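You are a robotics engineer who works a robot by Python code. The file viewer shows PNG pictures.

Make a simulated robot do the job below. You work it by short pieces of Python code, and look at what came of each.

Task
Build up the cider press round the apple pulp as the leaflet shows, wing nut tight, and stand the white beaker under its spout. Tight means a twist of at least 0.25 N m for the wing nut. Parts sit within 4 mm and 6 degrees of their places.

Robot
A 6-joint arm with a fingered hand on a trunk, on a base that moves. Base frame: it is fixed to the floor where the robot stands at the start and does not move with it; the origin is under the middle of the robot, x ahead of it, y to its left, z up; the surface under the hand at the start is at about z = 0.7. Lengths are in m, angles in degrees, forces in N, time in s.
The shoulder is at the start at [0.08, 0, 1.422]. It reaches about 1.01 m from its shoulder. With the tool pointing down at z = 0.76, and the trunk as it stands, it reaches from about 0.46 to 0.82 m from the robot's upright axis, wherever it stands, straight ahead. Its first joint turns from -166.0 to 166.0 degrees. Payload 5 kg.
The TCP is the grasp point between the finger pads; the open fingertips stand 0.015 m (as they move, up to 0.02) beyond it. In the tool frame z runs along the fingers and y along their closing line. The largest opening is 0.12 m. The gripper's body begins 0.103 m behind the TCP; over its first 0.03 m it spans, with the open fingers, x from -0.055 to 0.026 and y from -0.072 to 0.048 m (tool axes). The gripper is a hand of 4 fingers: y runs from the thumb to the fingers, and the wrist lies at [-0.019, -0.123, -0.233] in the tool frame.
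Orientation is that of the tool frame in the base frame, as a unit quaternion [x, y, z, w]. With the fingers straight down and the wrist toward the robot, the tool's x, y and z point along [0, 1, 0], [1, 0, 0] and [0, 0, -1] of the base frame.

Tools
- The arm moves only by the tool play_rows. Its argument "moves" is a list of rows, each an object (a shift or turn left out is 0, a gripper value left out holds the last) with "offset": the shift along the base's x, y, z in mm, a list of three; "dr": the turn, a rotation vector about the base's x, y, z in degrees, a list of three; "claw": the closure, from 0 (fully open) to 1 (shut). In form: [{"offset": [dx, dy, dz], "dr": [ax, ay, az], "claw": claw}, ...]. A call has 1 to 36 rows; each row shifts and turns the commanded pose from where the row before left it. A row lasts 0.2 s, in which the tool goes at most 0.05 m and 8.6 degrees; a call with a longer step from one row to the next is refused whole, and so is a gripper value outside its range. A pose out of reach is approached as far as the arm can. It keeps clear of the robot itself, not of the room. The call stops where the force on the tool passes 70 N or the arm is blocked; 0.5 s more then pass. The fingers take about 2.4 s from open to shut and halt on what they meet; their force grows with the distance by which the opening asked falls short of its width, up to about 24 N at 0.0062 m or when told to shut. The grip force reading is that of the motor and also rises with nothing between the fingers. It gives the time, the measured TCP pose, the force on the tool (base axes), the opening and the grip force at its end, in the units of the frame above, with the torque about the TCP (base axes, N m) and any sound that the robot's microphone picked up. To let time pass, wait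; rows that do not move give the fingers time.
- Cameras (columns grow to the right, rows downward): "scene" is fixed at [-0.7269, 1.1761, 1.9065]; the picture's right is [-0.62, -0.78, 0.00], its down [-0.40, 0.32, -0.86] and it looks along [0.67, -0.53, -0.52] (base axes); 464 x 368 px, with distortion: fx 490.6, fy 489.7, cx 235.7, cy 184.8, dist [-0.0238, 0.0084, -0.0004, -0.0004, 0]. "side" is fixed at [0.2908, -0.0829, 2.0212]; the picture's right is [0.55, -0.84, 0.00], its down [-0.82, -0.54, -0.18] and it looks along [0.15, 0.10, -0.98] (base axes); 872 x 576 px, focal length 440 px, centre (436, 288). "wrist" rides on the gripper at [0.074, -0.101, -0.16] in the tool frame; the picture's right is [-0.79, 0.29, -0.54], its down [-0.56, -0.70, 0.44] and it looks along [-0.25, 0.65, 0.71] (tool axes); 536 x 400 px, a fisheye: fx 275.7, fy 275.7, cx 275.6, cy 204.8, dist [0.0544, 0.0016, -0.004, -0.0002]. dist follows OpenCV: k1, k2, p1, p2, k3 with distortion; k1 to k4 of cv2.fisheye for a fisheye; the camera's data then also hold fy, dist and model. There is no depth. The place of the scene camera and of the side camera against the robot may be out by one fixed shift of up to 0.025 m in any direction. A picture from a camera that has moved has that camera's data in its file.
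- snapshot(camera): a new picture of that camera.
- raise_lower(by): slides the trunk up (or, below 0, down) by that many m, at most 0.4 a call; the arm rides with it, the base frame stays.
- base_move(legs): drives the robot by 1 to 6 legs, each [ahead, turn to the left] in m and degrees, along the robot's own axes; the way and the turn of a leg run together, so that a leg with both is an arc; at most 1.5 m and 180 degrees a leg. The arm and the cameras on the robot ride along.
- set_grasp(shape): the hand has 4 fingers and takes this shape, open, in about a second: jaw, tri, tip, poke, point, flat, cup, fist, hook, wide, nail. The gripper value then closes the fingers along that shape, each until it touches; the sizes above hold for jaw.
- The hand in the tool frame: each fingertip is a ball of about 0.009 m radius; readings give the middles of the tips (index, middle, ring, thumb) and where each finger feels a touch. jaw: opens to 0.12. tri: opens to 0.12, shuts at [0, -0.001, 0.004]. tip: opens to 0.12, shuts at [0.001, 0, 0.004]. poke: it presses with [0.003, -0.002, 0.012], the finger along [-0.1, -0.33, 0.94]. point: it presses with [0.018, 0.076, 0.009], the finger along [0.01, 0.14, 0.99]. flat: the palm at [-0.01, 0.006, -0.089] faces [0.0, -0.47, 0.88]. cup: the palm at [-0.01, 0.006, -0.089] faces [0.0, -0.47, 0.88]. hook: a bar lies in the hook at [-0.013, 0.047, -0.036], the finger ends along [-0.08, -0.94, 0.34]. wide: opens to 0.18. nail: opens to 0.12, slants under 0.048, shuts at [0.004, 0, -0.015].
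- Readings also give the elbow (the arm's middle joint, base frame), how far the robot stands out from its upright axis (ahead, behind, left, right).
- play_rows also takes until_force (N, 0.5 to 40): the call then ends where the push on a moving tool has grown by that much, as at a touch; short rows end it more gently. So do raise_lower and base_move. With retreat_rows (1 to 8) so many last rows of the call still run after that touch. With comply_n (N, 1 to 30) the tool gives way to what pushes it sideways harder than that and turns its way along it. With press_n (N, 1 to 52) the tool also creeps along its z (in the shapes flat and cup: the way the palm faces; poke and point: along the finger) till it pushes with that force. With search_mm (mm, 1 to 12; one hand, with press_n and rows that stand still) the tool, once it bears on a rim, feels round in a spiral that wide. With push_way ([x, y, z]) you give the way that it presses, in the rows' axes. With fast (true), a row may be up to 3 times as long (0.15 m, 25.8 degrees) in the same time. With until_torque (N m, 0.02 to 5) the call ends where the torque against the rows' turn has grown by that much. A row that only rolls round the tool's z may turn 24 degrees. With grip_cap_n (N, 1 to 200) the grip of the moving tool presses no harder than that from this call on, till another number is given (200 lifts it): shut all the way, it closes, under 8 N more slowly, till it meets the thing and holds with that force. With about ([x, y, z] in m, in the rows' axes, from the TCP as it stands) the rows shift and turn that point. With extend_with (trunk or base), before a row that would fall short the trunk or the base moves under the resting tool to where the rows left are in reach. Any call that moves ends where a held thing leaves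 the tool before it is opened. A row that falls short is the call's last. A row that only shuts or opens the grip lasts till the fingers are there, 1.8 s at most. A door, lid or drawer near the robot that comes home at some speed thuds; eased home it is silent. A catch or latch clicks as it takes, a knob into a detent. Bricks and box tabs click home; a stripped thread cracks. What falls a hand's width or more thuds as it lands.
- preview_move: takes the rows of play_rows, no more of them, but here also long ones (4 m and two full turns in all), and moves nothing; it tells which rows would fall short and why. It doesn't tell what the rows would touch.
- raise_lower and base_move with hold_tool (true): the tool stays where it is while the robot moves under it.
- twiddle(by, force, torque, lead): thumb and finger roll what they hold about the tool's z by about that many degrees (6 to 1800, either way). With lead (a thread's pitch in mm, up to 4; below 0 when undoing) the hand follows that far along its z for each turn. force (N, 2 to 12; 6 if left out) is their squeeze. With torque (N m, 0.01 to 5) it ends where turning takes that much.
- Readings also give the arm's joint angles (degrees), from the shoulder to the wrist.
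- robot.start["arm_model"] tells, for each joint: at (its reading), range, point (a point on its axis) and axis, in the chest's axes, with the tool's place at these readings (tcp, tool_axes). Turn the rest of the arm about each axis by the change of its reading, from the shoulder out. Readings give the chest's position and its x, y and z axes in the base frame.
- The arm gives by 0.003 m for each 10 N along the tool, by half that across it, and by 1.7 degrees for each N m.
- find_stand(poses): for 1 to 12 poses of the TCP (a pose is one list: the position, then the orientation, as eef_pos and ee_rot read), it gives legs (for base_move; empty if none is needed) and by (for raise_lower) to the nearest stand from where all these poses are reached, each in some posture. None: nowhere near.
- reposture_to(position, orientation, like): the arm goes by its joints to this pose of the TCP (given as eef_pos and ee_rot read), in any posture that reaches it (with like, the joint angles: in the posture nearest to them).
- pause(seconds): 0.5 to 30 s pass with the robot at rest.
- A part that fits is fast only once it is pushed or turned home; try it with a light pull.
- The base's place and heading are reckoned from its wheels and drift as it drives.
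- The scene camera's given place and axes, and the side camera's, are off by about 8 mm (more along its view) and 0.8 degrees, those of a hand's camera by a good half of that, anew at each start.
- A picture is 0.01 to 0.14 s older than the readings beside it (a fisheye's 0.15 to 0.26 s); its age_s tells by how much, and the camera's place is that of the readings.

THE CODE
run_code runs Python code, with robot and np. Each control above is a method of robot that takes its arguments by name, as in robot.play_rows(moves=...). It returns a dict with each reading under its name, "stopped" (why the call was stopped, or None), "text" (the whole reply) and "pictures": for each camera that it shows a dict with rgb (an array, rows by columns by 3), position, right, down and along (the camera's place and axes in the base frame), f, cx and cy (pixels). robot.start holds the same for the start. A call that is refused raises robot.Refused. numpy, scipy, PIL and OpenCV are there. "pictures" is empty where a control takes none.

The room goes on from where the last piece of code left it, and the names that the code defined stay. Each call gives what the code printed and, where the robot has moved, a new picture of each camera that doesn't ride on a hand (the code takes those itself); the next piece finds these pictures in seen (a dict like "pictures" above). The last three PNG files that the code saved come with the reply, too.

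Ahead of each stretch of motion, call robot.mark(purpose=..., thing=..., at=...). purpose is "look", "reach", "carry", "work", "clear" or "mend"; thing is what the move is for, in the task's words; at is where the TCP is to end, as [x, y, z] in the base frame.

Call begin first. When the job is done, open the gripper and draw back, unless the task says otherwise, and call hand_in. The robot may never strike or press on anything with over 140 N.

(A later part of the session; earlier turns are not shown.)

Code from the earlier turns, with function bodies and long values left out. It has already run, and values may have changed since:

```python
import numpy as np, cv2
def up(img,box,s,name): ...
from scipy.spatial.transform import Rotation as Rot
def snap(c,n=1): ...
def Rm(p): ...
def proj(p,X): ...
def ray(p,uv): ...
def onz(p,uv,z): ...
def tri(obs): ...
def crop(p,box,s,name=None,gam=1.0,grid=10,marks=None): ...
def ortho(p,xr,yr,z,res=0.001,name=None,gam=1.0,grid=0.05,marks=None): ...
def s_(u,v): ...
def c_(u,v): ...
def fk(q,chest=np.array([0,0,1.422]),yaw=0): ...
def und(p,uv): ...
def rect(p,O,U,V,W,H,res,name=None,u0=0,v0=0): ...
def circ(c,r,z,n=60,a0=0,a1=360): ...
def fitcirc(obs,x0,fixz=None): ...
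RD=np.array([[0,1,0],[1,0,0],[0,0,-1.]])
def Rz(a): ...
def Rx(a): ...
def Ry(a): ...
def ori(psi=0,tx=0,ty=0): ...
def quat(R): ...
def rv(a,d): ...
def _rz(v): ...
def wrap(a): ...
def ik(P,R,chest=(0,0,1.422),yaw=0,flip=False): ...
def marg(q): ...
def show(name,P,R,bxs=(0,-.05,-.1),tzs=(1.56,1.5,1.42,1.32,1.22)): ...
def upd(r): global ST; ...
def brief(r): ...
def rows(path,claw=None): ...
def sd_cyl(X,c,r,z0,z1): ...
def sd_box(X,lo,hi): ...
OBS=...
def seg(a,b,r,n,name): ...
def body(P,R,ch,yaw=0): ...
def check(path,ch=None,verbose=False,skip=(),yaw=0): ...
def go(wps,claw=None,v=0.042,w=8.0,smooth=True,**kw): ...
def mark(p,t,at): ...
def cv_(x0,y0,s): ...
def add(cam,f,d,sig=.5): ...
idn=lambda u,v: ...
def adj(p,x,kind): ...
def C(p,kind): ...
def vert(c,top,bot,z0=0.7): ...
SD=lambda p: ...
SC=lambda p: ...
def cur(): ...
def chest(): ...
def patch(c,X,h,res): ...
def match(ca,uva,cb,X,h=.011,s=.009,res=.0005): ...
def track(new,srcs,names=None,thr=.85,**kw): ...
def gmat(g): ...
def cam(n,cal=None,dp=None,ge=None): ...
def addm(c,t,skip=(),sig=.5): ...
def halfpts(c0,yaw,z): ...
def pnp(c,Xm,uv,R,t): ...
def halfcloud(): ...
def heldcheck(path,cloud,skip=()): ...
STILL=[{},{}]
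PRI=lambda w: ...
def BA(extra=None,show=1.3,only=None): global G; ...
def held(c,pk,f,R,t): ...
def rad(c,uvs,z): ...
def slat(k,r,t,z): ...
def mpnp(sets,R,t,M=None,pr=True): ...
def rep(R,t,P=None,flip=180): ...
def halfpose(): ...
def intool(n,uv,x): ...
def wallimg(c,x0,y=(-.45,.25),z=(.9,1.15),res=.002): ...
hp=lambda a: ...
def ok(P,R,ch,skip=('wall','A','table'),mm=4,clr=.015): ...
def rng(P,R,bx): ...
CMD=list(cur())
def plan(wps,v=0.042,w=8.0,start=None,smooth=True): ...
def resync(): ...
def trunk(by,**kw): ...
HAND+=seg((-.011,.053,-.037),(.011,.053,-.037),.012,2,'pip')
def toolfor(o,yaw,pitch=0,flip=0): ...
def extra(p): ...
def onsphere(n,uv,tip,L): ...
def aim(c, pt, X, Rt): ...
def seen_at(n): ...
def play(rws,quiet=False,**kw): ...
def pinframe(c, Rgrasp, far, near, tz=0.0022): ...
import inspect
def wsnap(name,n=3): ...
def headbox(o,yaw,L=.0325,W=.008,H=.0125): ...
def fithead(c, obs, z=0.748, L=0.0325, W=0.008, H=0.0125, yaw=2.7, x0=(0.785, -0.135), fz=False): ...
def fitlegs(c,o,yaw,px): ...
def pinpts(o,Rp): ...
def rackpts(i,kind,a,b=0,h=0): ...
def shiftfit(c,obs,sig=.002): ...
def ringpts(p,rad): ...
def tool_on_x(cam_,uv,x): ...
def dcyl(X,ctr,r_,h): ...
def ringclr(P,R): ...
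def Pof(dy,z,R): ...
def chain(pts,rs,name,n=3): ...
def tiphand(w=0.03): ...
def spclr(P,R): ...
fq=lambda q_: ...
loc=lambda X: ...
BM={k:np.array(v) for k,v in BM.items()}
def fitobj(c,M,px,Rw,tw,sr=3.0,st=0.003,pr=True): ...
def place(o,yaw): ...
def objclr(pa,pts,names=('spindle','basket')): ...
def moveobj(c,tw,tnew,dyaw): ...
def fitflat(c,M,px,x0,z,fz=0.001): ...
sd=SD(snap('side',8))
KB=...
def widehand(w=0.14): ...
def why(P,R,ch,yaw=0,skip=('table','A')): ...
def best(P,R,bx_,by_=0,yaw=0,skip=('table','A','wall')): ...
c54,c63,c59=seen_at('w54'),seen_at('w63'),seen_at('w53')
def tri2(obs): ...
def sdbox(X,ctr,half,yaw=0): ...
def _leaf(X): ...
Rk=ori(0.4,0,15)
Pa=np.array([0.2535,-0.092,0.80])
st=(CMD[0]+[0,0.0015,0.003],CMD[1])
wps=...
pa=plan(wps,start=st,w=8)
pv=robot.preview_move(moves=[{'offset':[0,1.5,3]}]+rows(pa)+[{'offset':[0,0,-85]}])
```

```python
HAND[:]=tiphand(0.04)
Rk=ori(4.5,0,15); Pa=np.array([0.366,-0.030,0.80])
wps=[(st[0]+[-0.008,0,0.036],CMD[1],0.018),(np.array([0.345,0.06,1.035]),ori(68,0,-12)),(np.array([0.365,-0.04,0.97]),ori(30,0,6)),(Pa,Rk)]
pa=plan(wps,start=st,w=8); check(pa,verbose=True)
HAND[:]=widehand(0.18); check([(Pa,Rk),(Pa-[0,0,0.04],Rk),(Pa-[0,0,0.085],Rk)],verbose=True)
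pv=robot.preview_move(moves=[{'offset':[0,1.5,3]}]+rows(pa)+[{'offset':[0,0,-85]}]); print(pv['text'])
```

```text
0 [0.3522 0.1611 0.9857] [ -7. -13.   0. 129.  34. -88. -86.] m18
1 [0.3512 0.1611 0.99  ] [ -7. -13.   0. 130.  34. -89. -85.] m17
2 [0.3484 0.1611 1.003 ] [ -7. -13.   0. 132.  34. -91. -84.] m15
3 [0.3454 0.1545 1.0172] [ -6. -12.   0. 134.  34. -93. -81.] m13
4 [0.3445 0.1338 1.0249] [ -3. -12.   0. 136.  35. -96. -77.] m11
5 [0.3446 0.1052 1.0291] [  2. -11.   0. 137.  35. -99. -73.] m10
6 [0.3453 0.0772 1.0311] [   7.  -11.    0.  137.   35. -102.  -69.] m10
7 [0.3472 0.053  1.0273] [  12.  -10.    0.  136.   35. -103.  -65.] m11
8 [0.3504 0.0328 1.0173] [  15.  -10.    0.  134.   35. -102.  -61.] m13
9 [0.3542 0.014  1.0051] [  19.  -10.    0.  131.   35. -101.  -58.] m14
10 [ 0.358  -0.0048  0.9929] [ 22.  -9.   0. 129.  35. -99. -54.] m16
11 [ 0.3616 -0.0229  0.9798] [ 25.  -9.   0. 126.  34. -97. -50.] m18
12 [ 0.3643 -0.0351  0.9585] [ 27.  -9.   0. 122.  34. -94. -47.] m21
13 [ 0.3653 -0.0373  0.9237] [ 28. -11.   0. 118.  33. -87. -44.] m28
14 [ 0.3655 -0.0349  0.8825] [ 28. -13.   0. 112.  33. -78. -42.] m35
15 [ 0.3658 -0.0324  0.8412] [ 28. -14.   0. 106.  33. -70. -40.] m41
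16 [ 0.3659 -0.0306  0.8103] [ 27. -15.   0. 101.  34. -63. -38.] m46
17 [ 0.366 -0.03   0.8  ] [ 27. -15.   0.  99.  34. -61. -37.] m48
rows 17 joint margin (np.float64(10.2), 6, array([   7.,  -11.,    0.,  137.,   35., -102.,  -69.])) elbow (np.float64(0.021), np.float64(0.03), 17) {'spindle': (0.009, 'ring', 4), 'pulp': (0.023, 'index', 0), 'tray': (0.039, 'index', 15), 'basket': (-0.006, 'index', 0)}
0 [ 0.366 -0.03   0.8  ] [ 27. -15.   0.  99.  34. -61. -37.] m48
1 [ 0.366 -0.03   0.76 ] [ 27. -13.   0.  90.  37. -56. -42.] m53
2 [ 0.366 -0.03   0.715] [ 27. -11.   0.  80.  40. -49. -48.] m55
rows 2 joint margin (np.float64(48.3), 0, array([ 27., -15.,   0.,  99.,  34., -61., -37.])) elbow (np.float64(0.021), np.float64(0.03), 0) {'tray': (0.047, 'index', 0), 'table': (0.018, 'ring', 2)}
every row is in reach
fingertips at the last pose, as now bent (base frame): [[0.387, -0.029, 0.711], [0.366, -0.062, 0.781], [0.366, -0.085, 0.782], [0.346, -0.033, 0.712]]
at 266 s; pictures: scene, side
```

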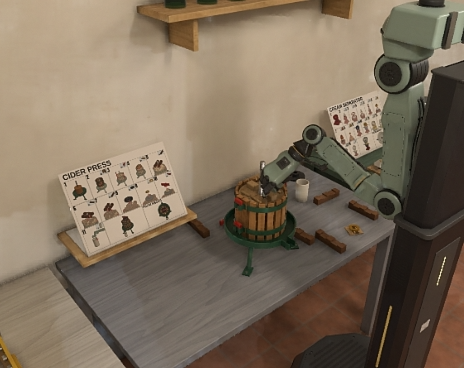

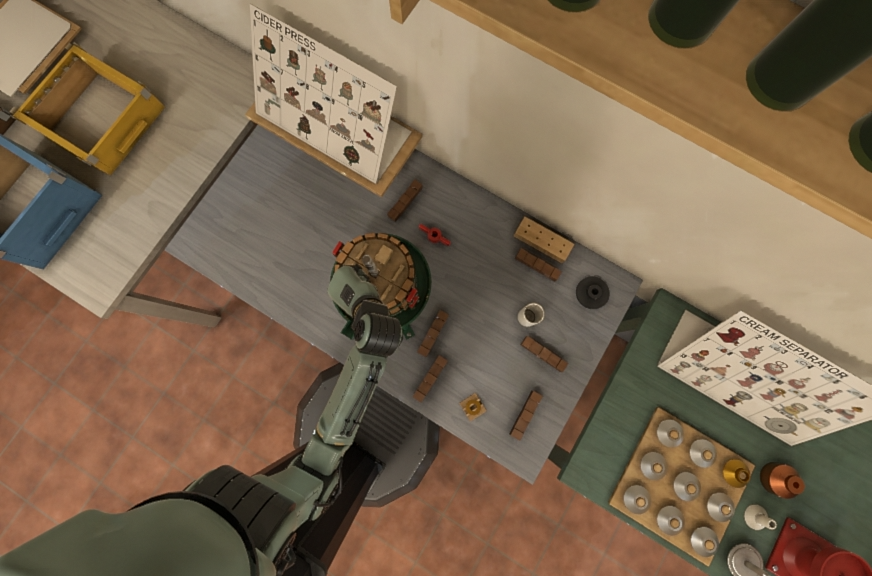

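```python
r=play([{'offset':[0,0,3.6]},{'offset':[0,1.7,0]},{}])
wps=[(CMD[0]+[-0.012,0,0.036],CMD[1],0.018),(np.array([0.341,0.06,1.035]),ori(70,0,-15)),(np.array([0.365,-0.04,0.97]),ori(30,0,6)),(Pa,Rk)]
pa=plan(wps,w=8); rw=rows(pa)
mark('clear','half board',wps[0][0])
r=play([{'claw':0.66}]+rw[:3])
if not r['stopped']:
    mark('reach','block',[0.366,-0.028,0.724])
    r=play(rw[3:])
    if not r['stopped']:
        r=upd(robot.set_grasp(shape='wide')); print(r['fingertips'],r['grip_width'])
        c=wsnap('w86'); print(c['P'],c['Pr'])
        crop(c,(0,0,536,400),2,'b.png',gam=.8,grid=50)
sd=SD(snap('side',8))
ortho(sd,(0.28,0.51),(0.04,0.28),0.977,0.0003,'a.png',gam=.8,grid=0.02);
```

```text
t 266.3 stop: None P [0.3528 0.1597 0.9889] zax [ 0.4178  0.011  -0.9085] yax [-0.0365  0.9993 -0.0046] F [-0.6, -0.6, -1.6] T [-0.04, -0.03, -0.04] w 0.023 g 10.7 chest 1.498
    touch: [[0.0013, 0.0143, 0.0051], -, -, [-0.0002, -0.0136, 0.0029]]
    joint angles: [-6.9, -13.2, 0.0, 129.4, 34.6, -88.8, -85.8]
    joints allow a turn about the tool's z of: [10.0, -40.0]
    off cmd mm [ 0.6 -1.6  2.6] deg [0.1 0.1 0. ]
t 268.6 stop: None P [0.3431 0.153  1.0195] zax [ 0.4069  0.0028 -0.9135] yax [-0.0161  0.9999 -0.0042] F [-0.1, -0.3, -0.3] T [-0.01, -0.02, 0.01] w 0.04 g 0.1 chest 1.498
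    joint angles: [-5.9, -12.7, 0.0, 134.6, 34.9, -93.8, -81.8]
    joints allow a turn about the tool's z of: [10.0, -30.0]
    off cmd mm [ 0.8 -1.2  2.2] deg [-0.   0.1  0.4]
t 271.9 stop: None P [ 0.3653 -0.0311  0.8007] zax [-0.021   0.2628 -0.9646] yax [ 0.997   0.0779 -0.0005] F [-1.0, -0.7, 0.2] T [0.03, -0.01, 0.01] w 0.0398 g 0.2 chest 1.498
    joint angles: [27.5, -14.8, 0.0, 98.7, 34.5, -61.4, -37.7]
    joints allow a turn about the tool's z of: [0.0, -120.0]
    off cmd mm [-0.7 -1.1  0.7] deg [ 0.3  0.1 -0. ]
[[0.0054, 0.0929, -0.0145], [-0.0139, 0.0952, -0.0177], [-0.0361, 0.092, -0.0186], [-0.0008, -0.0979, -0.0157]] 0.1717
[ 0.3653 -0.0292  0.802 ] [ 0.3655 -0.031   0.8009]
at 273 s; pictures: scene, side, b.png, a.png
```

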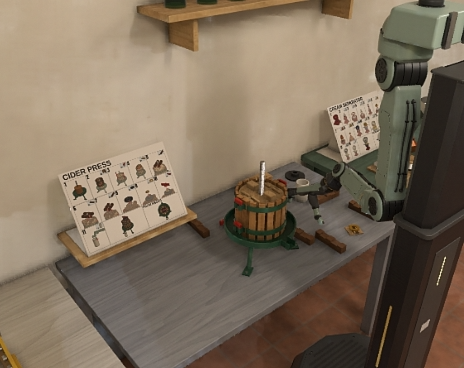

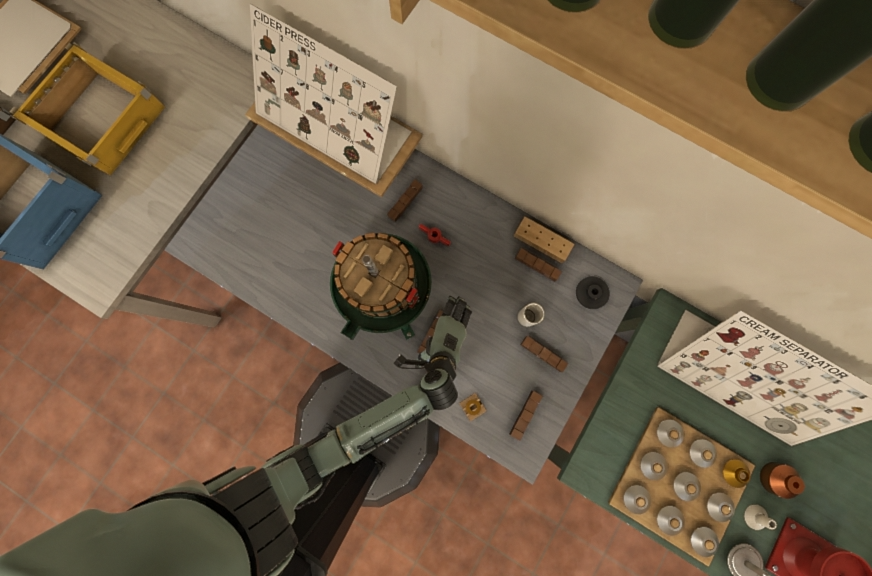

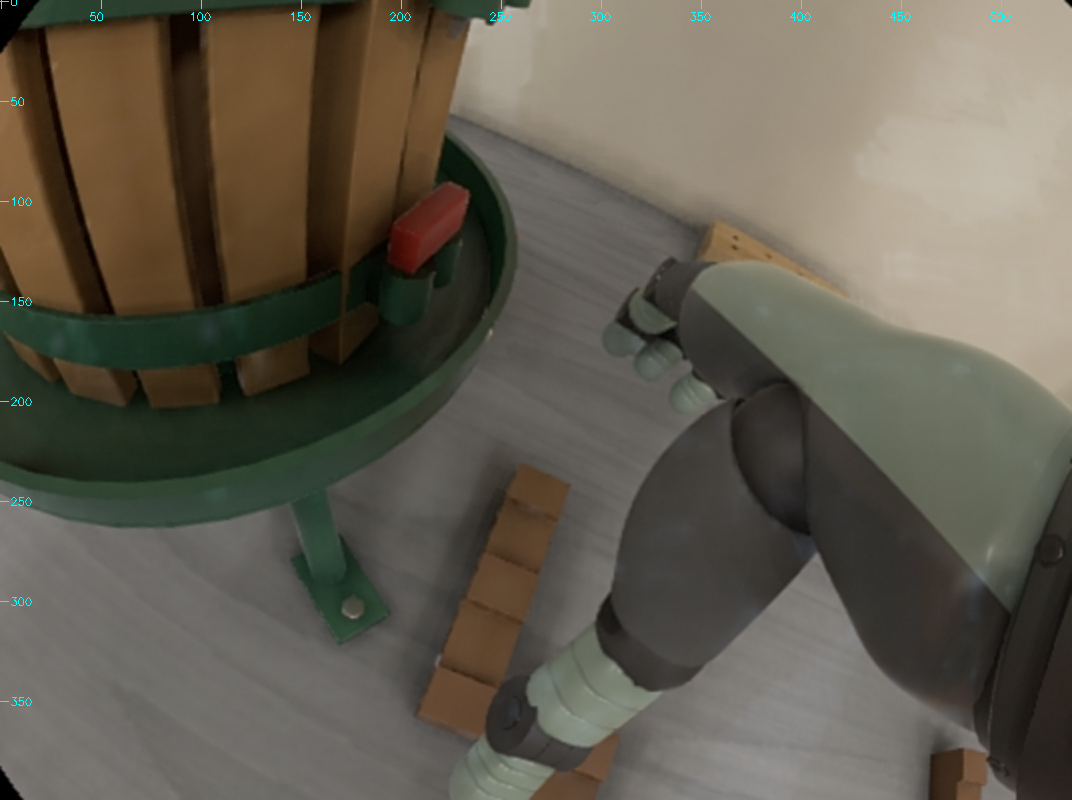

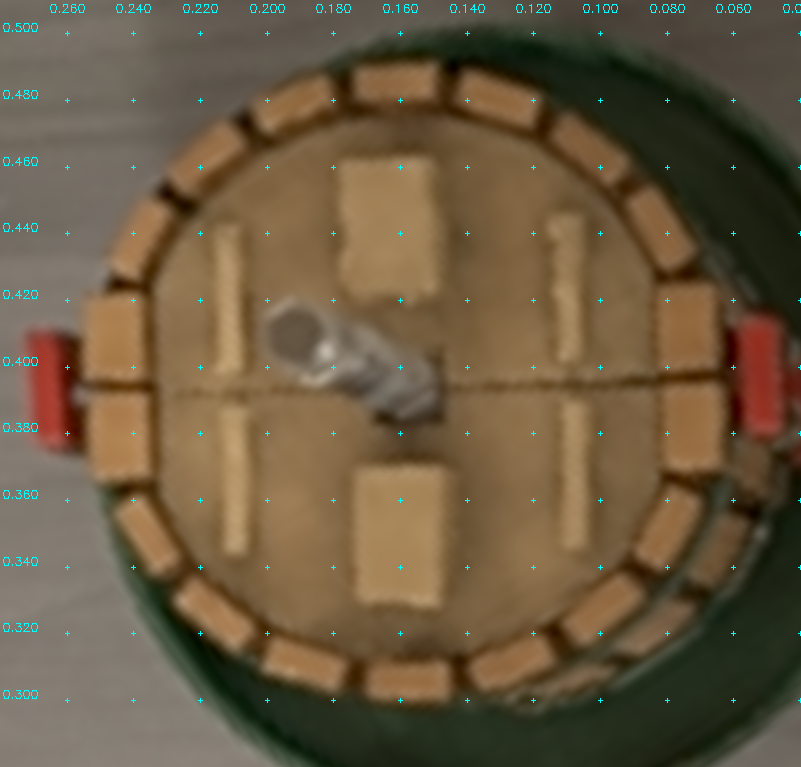

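```python
crop(c,(195,222,300,380),6,'b.png',gam=.8)
ortho(c,(0.28,0.45),(-0.07,0.01),0.730,0.0002,'a.png',gam=.8,grid=0.01);
```

```text
at 273 s; pictures: b.png, a.png
```

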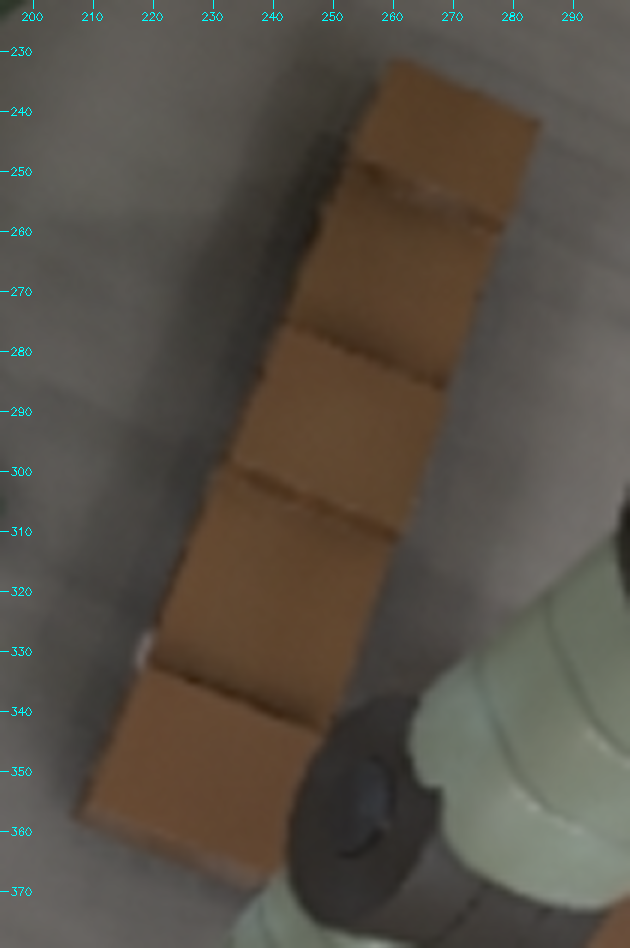

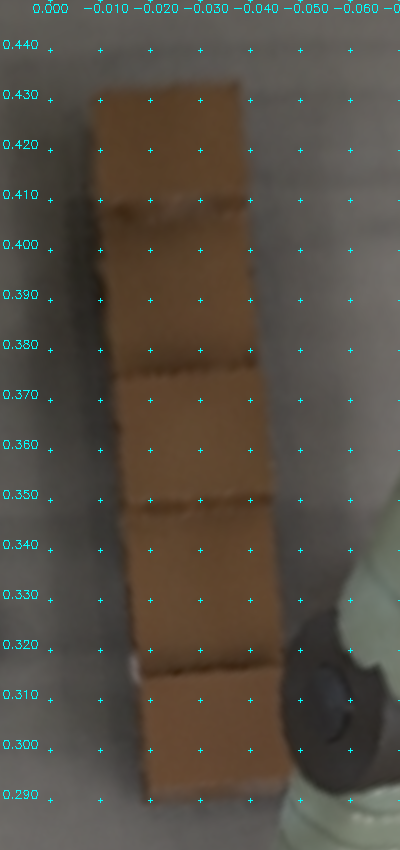

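```python
KM={}
for nx,x in(('F',.07),('f',.047),('m',.0128),('n',-.0128),('o',-.047),('N',-.07)):
    for ny,y in(('L',.015),('R',-.015)): KM[nx+ny]=np.array([x,y,0.])
for k in('FL','FR','NL','NR'): KM[k+'b']=KM[k]+[0,0,-.03]
pk_=dict(FL=(260,231),FR=(285,241.7),NL=(208.5,355.7),oL=(218.7,332.3),oR=(248.3,343),mL=(242.3,275),mR=(268.7,286),nL=(233,298),nR=(261.5,309.5))
ok_,yk=fitflat(c,KM,pk_,[0.363,-0.028,4.5],0.730)
Rk=ori(yk,0,15); GP=np.array([-0.003,-0.001,-0.002])
Pc,Rc=aim(c,GP,ok_+[0,0,-0.0065],Rk); print(Pc)
r=play(rows(plan([(Pc+[0,0,0.003],Rc)],v=0.025),claw=0.12)+STILL)
print(r['fingertips'])
c=wsnap('w87'); print(c['P'],c['Pr'])
crop(c,(180,130,380,400),4,'b.png',gam=.8,marks=[ok_+Rz(yk)@v for v in KM.values()]);
```

```text
fit [ 0.3633 -0.0285  4.6685 -0.0004] [-0.1 -0.5 -0.2 -0.1  0.  -0.6 -0.3 -1.1  1.5  0.9 -0.8 -0.1  0.8  0.9 -0.9 -0.2  0.   0.7]
[ 0.3647 -0.0258  0.7199]
t 274.7 stop: None P [ 0.3646 -0.0256  0.7225] zax [-0.0211  0.2603 -0.9653] yax [ 0.9968  0.0793 -0.0004] F [0.4, 0.9, 0.5] T [-0.01, 0.01, 0.02] w 0.1574 g 0.1 chest 1.498
    mean force: [-0.2, -0.37, 0.03]
    joint angles: [26.4, -11.5, 0.0, 82.2, 39.6, -50.0, -46.4]
    joints allow a turn about the tool's z of: [190.0, -140.0]
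    off cmd mm [-0.2  0.2 -0.4] deg [ 0.3 -0.  -0.1]
[[0.008, 0.0877, -0.0092], [-0.014, 0.0888, -0.0087], [-0.0363, 0.0888, -0.0119], [-0.0015, -0.0905, -0.0089]]
[ 0.3645 -0.0249  0.7241] [ 0.3646 -0.0256  0.7225]
at 275 s; pictures: scene, side, b.png
```

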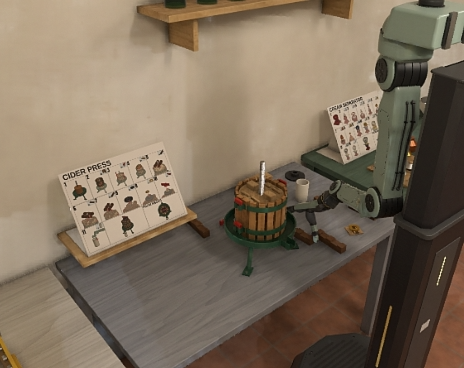

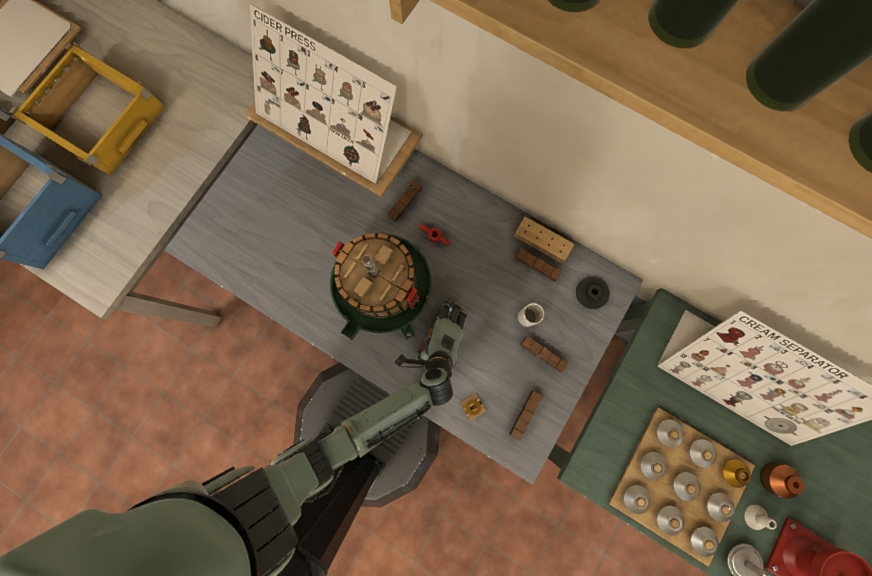

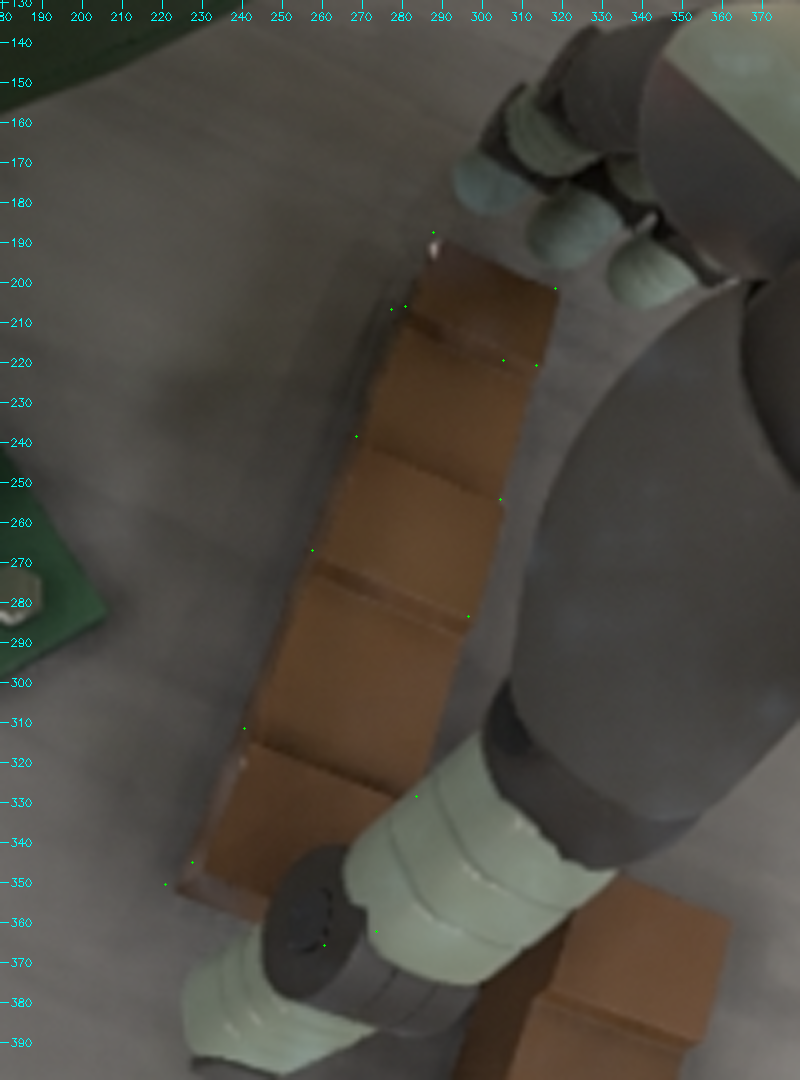

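```python
pk_=dict(FL=(288.7,188.8),FR=(319.5,202.3),NL=(230,348),oL=(242.5,314.8),mL=(270,240.5),mR=(305.5,256.3),nL=(259,269),nR=(297,285.5))
ok_,yk=fitflat(c,KM,pk_,[0.363,-0.028,4.5],0.730)
Pc,Rc=aim(c,GP,ok_+[0,0,-0.0072],ori(yk,0,15)); print(Pc-CMD[0])
r=play(rows([tuple(CMD),(Pc,Rc)])+[{'claw':0.262},{}],grip_cap_n=16)
print(r['fingertips'])
c=wsnap('w88'); print(c['P'],c['Pr'])
crop(c,(180,130,380,400),4,'b.png',gam=.8,marks=[ok_+Rz(yk)@v for v in KM.values()]);
```

```text
fit [ 0.3623 -0.0299  5.0523 -0.0003] [-0.2 -0.1 -0.3  0.5 -0.3  0.1 -0.2 -0.5 -0.4 -0.1  0.4 -0.3 -0.1  0.4  1.1  0.1]
[-0.0016 -0.0014 -0.0027]
t 276.5 stop: None P [ 0.3617 -0.0268  0.7219] zax [-0.0194  0.2546 -0.9668] yax [0.9961 0.0887 0.0034] F [-1.1, 0.7, 3.5] T [0.05, -0.26, 0.02] w 0.1366 g 16.0 chest 1.4981
    mean force: [-0.83, -0.19, 1.79]
    touch: [[0.0079, 0.0716, -0.0058], [-0.0143, 0.07, 0.001], -, [0.0013, -0.0694, -0.0062]]
    joint angles: [27.1, -11.6, 0.0, 81.9, 40.0, -50.3, -48.0]
    joints allow a turn about the tool's z of: [190.0, -140.0]
    off cmd mm [-1.4  0.4  1.7] deg [ 0.1 -0.4 -0.1]
[[0.0076, 0.0777, -0.0023], [-0.0134, 0.077, 0.0003], [-0.0364, 0.0705, -0.0001], [-0.0006, -0.0773, -0.0015]]
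[ 0.3628 -0.026   0.7216] [ 0.3617 -0.0268  0.7219]
at 276 s; pictures: scene, side, b.png
```

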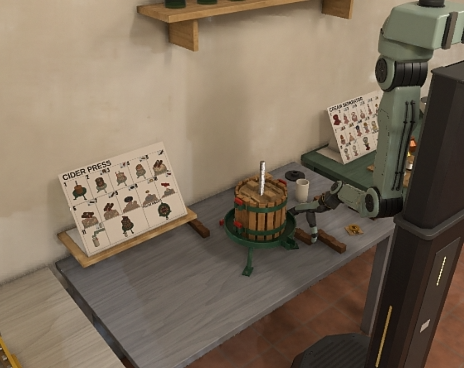

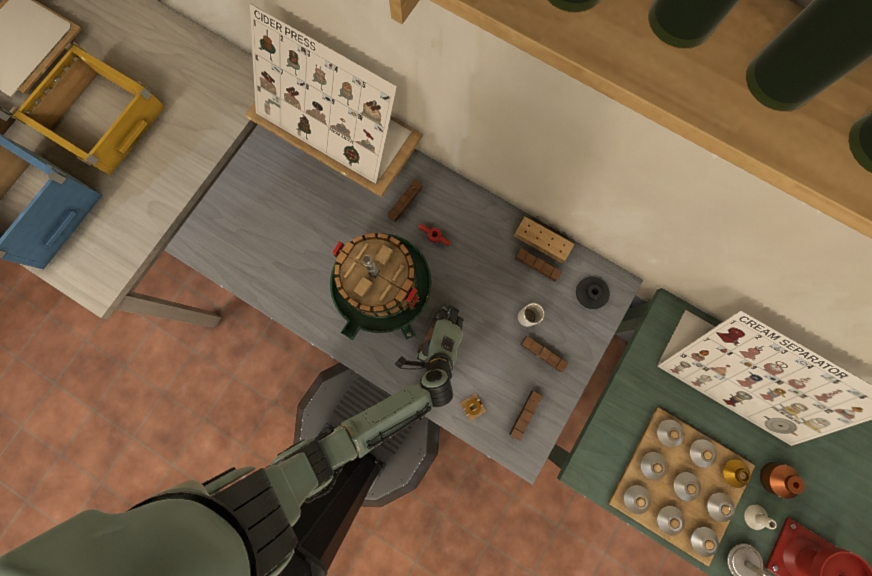

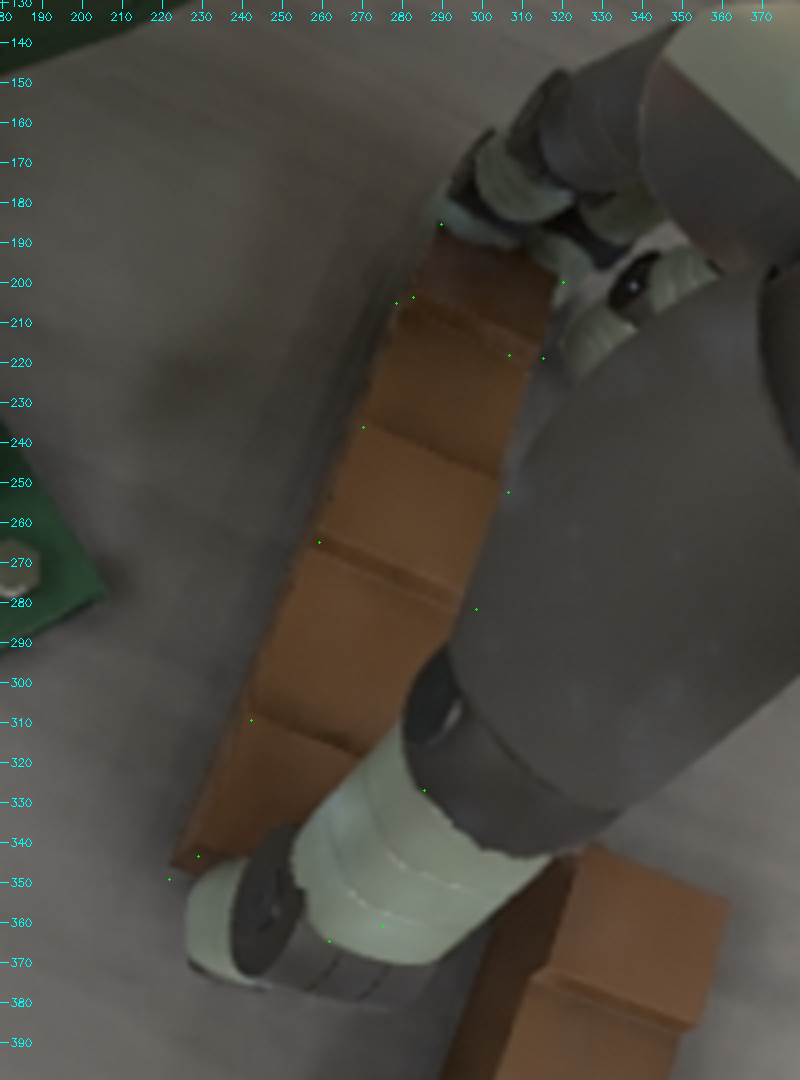

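```python
trel=c['R'].T@(ok_-c['P']); Rrel=c['R'].T@Rz(yk)
mark('carry','block',[0.396,0.132,0.991])
r=play([{'offset':[0,-1,z]} for z in(5,12,18,10)]+STILL)
print(r['fingertips'])
c=wsnap('w89'); print(c['P'],c['Pr'])
Rw,tw=c['R']@Rrel,c['P']+c['R']@trel
crop(c,(200,150,350,380),4,'b.png',gam=.7,marks=[tw+Rw@v for v in KM.values()]);
```

```text
t 278.1 stop: None P [ 0.3618 -0.0308  0.766 ] zax [-0.0259  0.253  -0.9671] yax [ 0.9962  0.0868 -0.004 ] F [0.0, 0.4, -1.1] T [0.01, 0.01, 0.0] w 0.1351 g 11.0 chest 1.498
    mean force: [-0.03, 0.31, -0.64]
    touch: [[0.0079, 0.0701, -0.0038], [-0.0148, 0.07, -0.0007], -, [0.0006, -0.0705, -0.0046]]
    joint angles: [27.5, -13.8, 0.0, 92.1, 36.1, -57.0, -41.9]
    joints allow a turn about the tool's z of: [10.0, -140.0]
    off cmd mm [-1.3  0.4  0.8] deg [ 0.   0.1 -0.3]
[[0.0079, 0.0777, 0.0003], [-0.0134, 0.077, 0.0003], [-0.0364, 0.0705, -0.0001], [-0.0001, -0.077, -0.0019]]
[ 0.3625 -0.0296  0.7663] [ 0.3618 -0.0308  0.766 ]
at 278 s; pictures: scene, side, b.png
```

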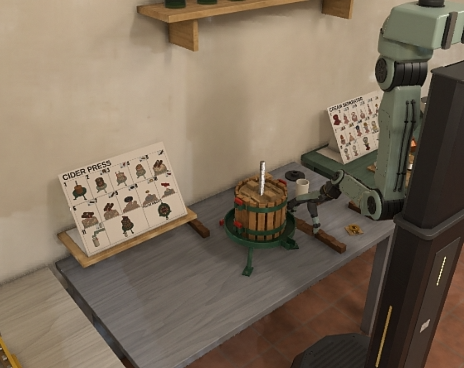

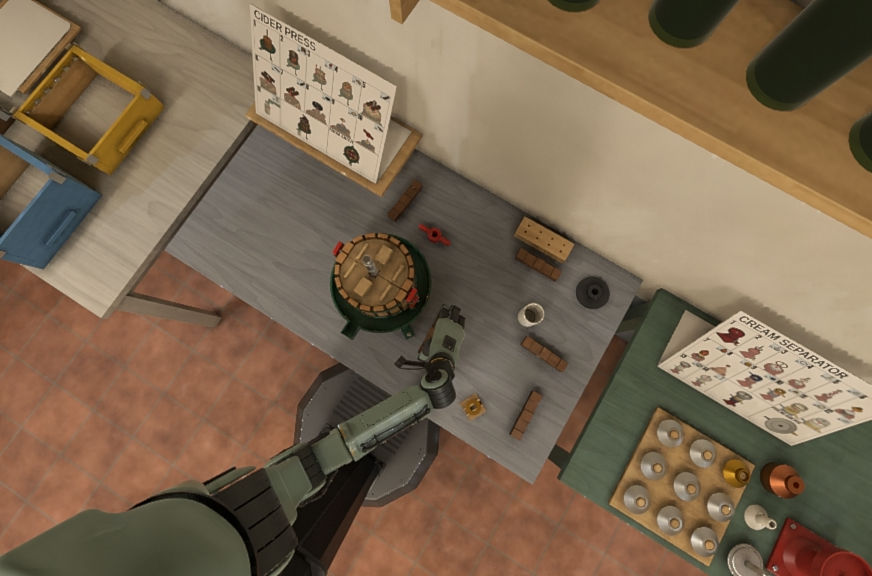

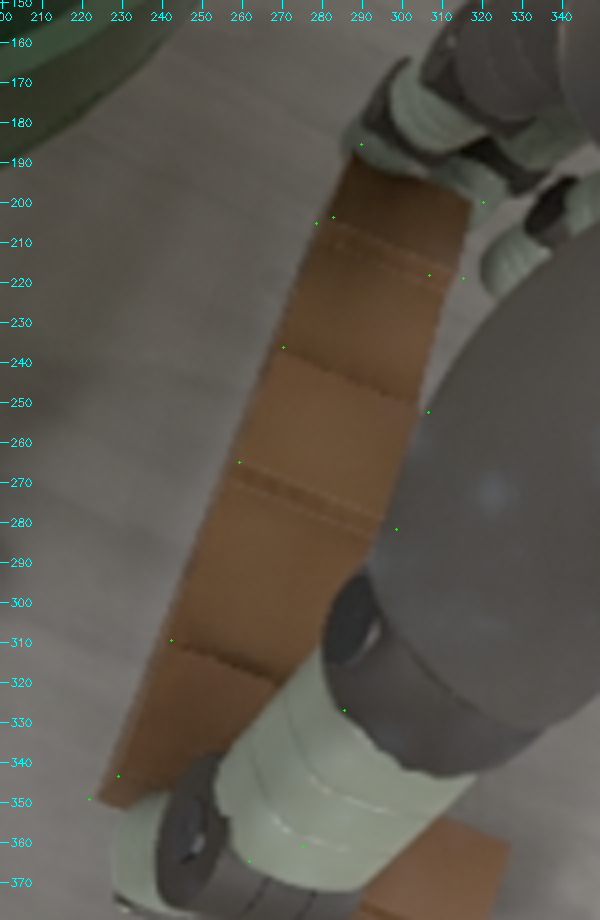

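```python
crop(c,(215,170,335,360),5,'b.png',gam=.6)
pk_=dict(FL=(287.3,188),FR=(317.7,200.5),fL=(280.3,205.5),fR=(312.5,218.5),oL=(242,310.5),mL=(268.7,237.3),mR=(303.7,250.3),nL=(257.7,266),NL=(228.5,346.5),NLb=(223.8,349.3))
Rw,tw=fitobj(c,KM,pk_,Rw,tw,sr=4)
trel=c['R'].T@(tw-c['P']); Rrel=c['R'].T@Rw; print(trel)
crop(c,(215,170,335,360),5,'b.png',gam=.6,marks=[tw+Rw@v for v in KM.values()])
PY=1.9; PC2=np.array([0.3952,0.1597,0])
Pt,Rt=place(PC2+Rz(PY)@[0,-0.0305-0.008,0.969+0.03+0.030],PY); print(Pt,Rt[:,2])
HAND[:]=widehand(0.137)
wps=[(np.array([0.372,-0.035,0.93]),CMD[1]),(np.array([0.39,0.02,1.035]),Rt),(Pt+[0,-0.025,0.006],Rt,0.03),(Pt,Rt,0.015)]
pa=plan(wps); check(pa)
KP=np.array([[x,y,-.03] for x in np.linspace(-.07,.07,7) for y in(-.015,.015)]); print(objclr(pa,KP,('spindle','basket','tray')))
Pf,_=place(PC2+Rz(PY)@[0,-0.0305,0.999],PY); print(spclr(Pf,Rt))
```

```text
pos [ 0.3624 -0.0327  0.7718] rpy [-2.29  0.41  5.97] res [-0.6 -1.3 -0.1 -0.7 -0.3 -0.3  0.5  0.5 -0.5  0.2 -0.5  0.4  1.1  2.1  0.   0.3  0.7 -2.3 -0.2  1.2]
[-0.0016 -0.0004 -0.0061]
[0.3968 0.1245 1.0236] [-0.0015  0.2938 -0.9559]
rows 14 joint margin (np.float64(11.7), 10, array([  5., -11.,   0., 135.,  17., -87.,   4.])) elbow (np.float64(0.018), np.float64(0.032), 3) {'spindle': (0.039, 'palm', 14), 'tray': (0.039, 'index', 2), 'basket': (0.033, 'ring', 14)}
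{'spindle': 0.0144, 'basket': 0.021, 'tray': 0.0418}
(np.float64(23.0), 'palm')
at 278 s; pictures: b.png
```

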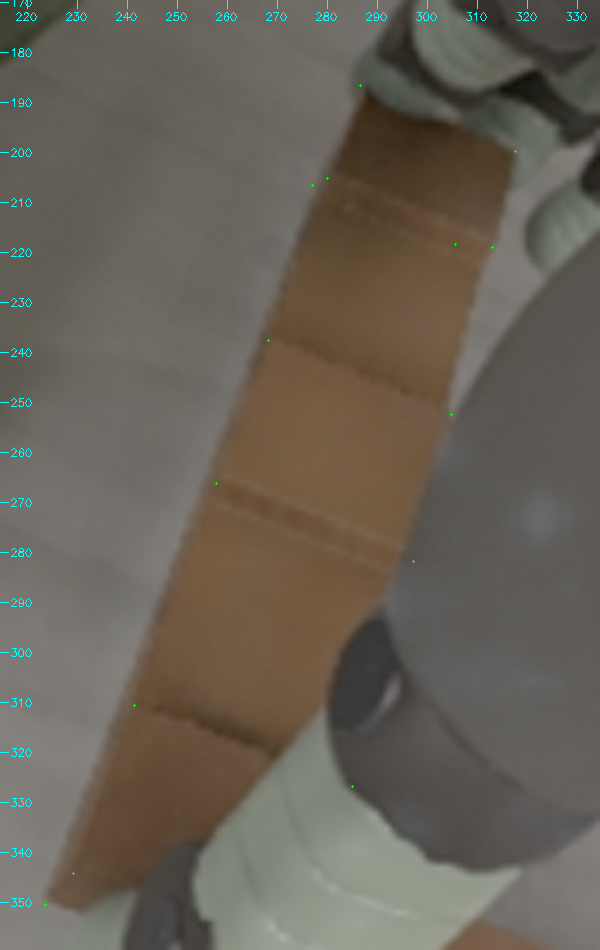

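```python
def place(o,yaw,roll=0,pitch=0):
    Rt=Rz(yaw)@Ry(pitch)@Rx(roll)@Rrel.T; return np.array(o)-Rt@trel,Rt
Pt,Rt=place(PC2+Rz(PY)@[0,-0.033,0.969+0.03+0.030],PY,-2.3)
wps=[(np.array([0.372,-0.035,0.93]),CMD[1]),(np.array([0.39,0.02,1.035]),Rt),(Pt+[0,-0.025,0.006],Rt,0.03),(Pt,Rt,0.015)]
r=play(rows(plan(wps))+STILL)
c=wsnap('w90'); print(c['P'],c['Pr'])
Rw,tw=c['R']@Rrel,c['P']+c['R']@trel
def boardpts(sgn,dy=0):
    Rb=Rz(PY+(0 if sgn>0 else 180)); o_=PC2+[0,dy,0.969]+Rb@[0.0007,0,0]
    return {k:o_+Rb@v for k,v in BM.items()}
BB,BF=boardpts(1),boardpts(-1)
crop(c,(130,130,360,390),4,'b.png',gam=.7,marks=[tw+Rw@v for v in KM.values()]+[B_[k] for B_ in(BB,BF) for k in('hNL','hNR','hFL','hFR')])
sd=SD(snap('side',8))
ortho(sd,(0.28,0.51),(0.04,0.28),tw[2],0.0003,'a.png',gam=.8,grid=0.02); print(tw)
```

```text
t 281.8 stop: None P [0.3961 0.1287 1.0239] zax [ 0.0053  0.2567 -0.9665] yax [0.9998 0.0153 0.0096] F [-0.6, 0.0, -1.1] T [-0.01, -0.03, -0.01] w 0.1366 g 14.9 chest 1.498
    mean force: [0.03, 0.42, -0.61]
    touch: [[0.0083, 0.0699, -0.0046], [-0.0143, 0.0705, 0.0008], -, [0.0008, -0.0699, -0.005]]
    joint angles: [-9.8, -11.5, 0.0, 134.2, 6.3, -83.2, 15.4]
    joints allow a turn about the tool's z of: [50.0, -90.0]
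    off cmd mm [-0.6 -1.1  0.4] deg [ 0.1 -0.3 -0. ]
[0.3967 0.1297 1.0255] [0.3961 0.1287 1.0239]
[0.3963 0.1265 1.031 ]
at 282 s; pictures: scene, side, b.png, a.png
```

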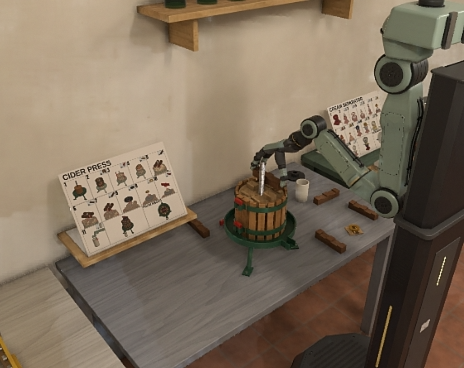

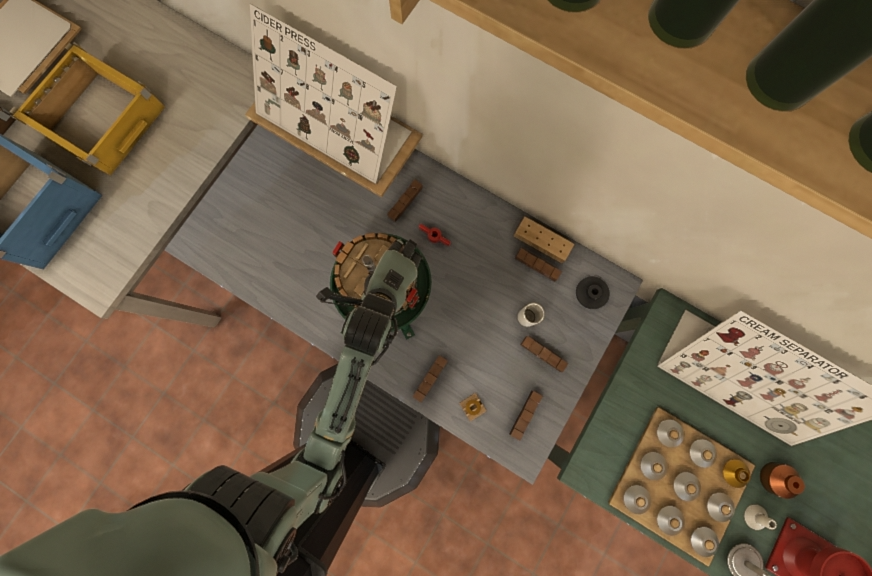

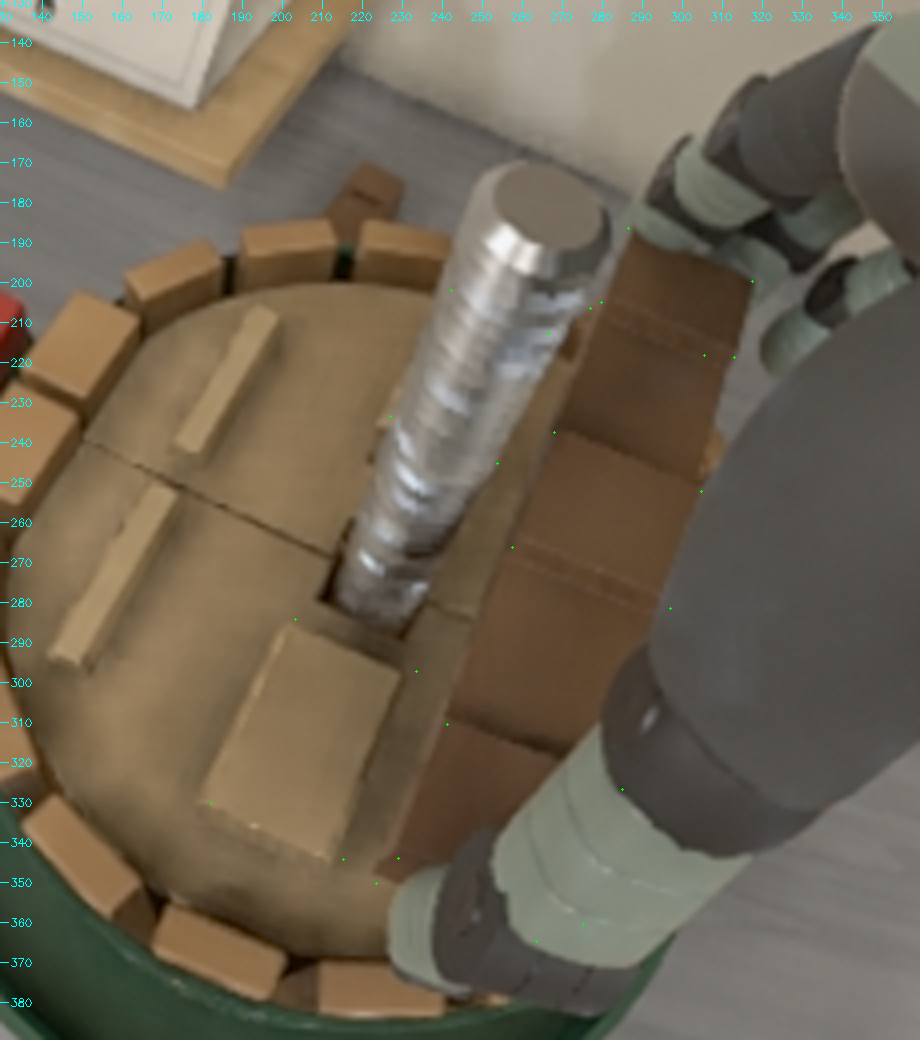

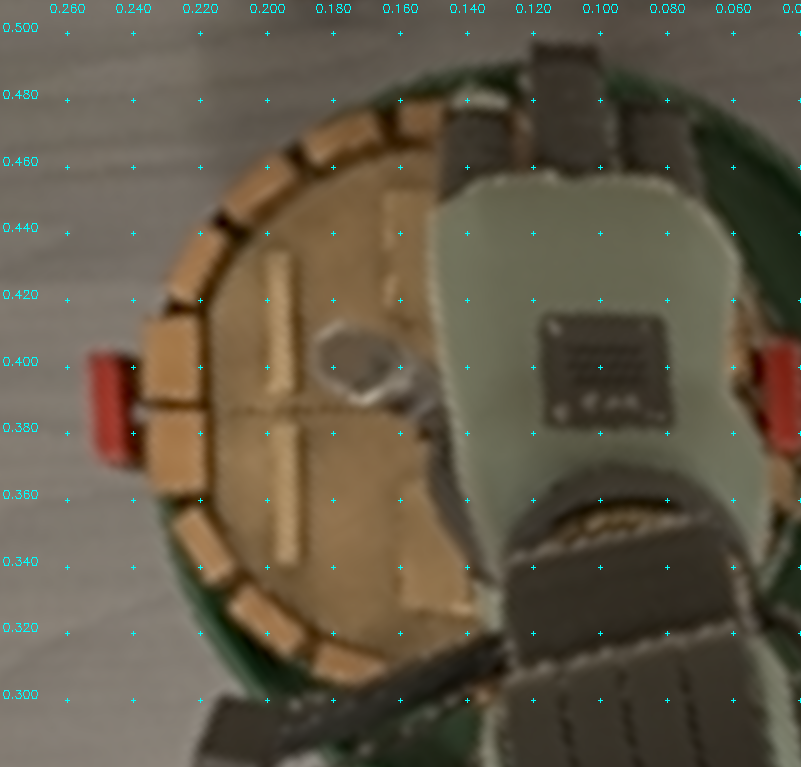

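```python
H_=[onz(c,uv,0.9905)[0] for uv in [(201,285.3),(229.5,297.3),(211.7,344.7),(180,329.5)]]; print(np.array(H_))
print('spindle',onz(c,(266.3,181.3),1.096),'seam',[onz(c,uv,0.969)[0] for uv in[(153,240.5),(212,268),(247,284)]])
print('ribs L inner',[onz(c,uv,0.977)[0] for uv in [(199.3,208.7),(179.5,243),(174.3,252),(149.5,295)]])
print('block',[tw+Rw@KM[k] for k in('NL','FL','NLb','FLb')], Rot.from_matrix(Rw).as_euler('xyz',degrees=True))
```

```text
[[0.3671 0.1732 0.9905]
 [0.3682 0.1489 0.9905]
 [0.3281 0.1469 0.9905]
 [0.3284 0.1724 0.9905]]
spindle [[0.3964 0.1601 1.096 ]] seam [array([0.3922, 0.2331, 0.969 ]), array([0.3942, 0.1731, 0.969 ]), array([0.3945, 0.1384, 0.969 ])]
ribs L inner [array([0.441 , 0.2104, 0.977 ]), array([0.3985, 0.2087, 0.977 ]), array([0.3884, 0.2084, 0.977 ]), array([0.3444, 0.2077, 0.977 ])]
block [array([0.3259, 0.1393, 1.0301]), array([0.4658, 0.1437, 1.0308]), array([0.3261, 0.1382, 1.0001]), array([0.466 , 0.1426, 1.0008])] [-2.2229 -0.2979  1.7935]
at 282 s; pictures: none, as the robot has not moved
```

```python
r=play([{'offset':[-0.6,3.2,-2]},{'offset':[-0.3,2.0,-2]}]+[{'offset':[0,0,-4.5]}]*5+[{'offset':[0,0,-3]}]*2,until_force=5)
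r=play(STILL); print(r['fingertips'])
c=wsnap('w91'); print(c['P'],c['Pr'])
Rw,tw=c['R']@Rrel,c['P']+c['R']@trel; print(tw)
crop(c,(150,110,370,390),4,'b.png',gam=.7,marks=[tw+Rw@v for v in KM.values()]);
```

```text
t 283.9 stop: None P [0.3959 0.1342 0.9936] zax [ 0.015   0.2552 -0.9668] yax [0.9997 0.0154 0.0195] F [-0.7, 0.6, 4.0] T [-0.14, -0.25, -0.04] w 0.1366 g 14.8 chest 1.4981
    touch: [[0.0074, 0.0696, -0.0046], [-0.0141, 0.0699, 0.0004], [-0.0365, 0.0707, 0.0066], [0.0005, -0.0698, -0.0048]]
    joint angles: [-11.1, -13.5, 0.0, 130.2, 5.4, -76.6, 15.7]
    joints allow a turn about the tool's z of: [60.0, -100.0]
    off cmd mm [ 0.1 -0.8  2.6] deg [-0.  -0.9 -0. ]
t 284.3 stop: None P [0.396  0.1342 0.9934] zax [ 0.0164  0.2539 -0.9671] yax [0.9997 0.0152 0.0209] F [-1.1, -0.6, 3.7] T [-0.17, -0.32, -0.04] w 0.1366 g 14.4 chest 1.498
    mean force: [-1.25, 0.18, 3.24]
    touch: [[0.0082, 0.0706, -0.005], [-0.0137, 0.0703, -0.0004], [-0.0361, 0.0713, 0.006], [0.0006, -0.0701, -0.0046]]
    joint angles: [-11.2, -13.6, 0.0, 130.2, 5.2, -76.3, 15.8]
    joints allow a turn about the tool's z of: [60.0, -100.0]
    off cmd mm [ 0.2 -0.8  2.4] deg [-0.1 -1.  -0. ]
[[0.0076, 0.0768, -0.002], [-0.0134, 0.077, 0.0003], [-0.0355, 0.07, 0.0005], [0.0013, -0.077, -0.0034]]
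[0.3967 0.1351 0.9945] [0.396  0.1342 0.9934]
[0.3963 0.132  1.    ]
at 284 s; pictures: scene, side, b.png
```

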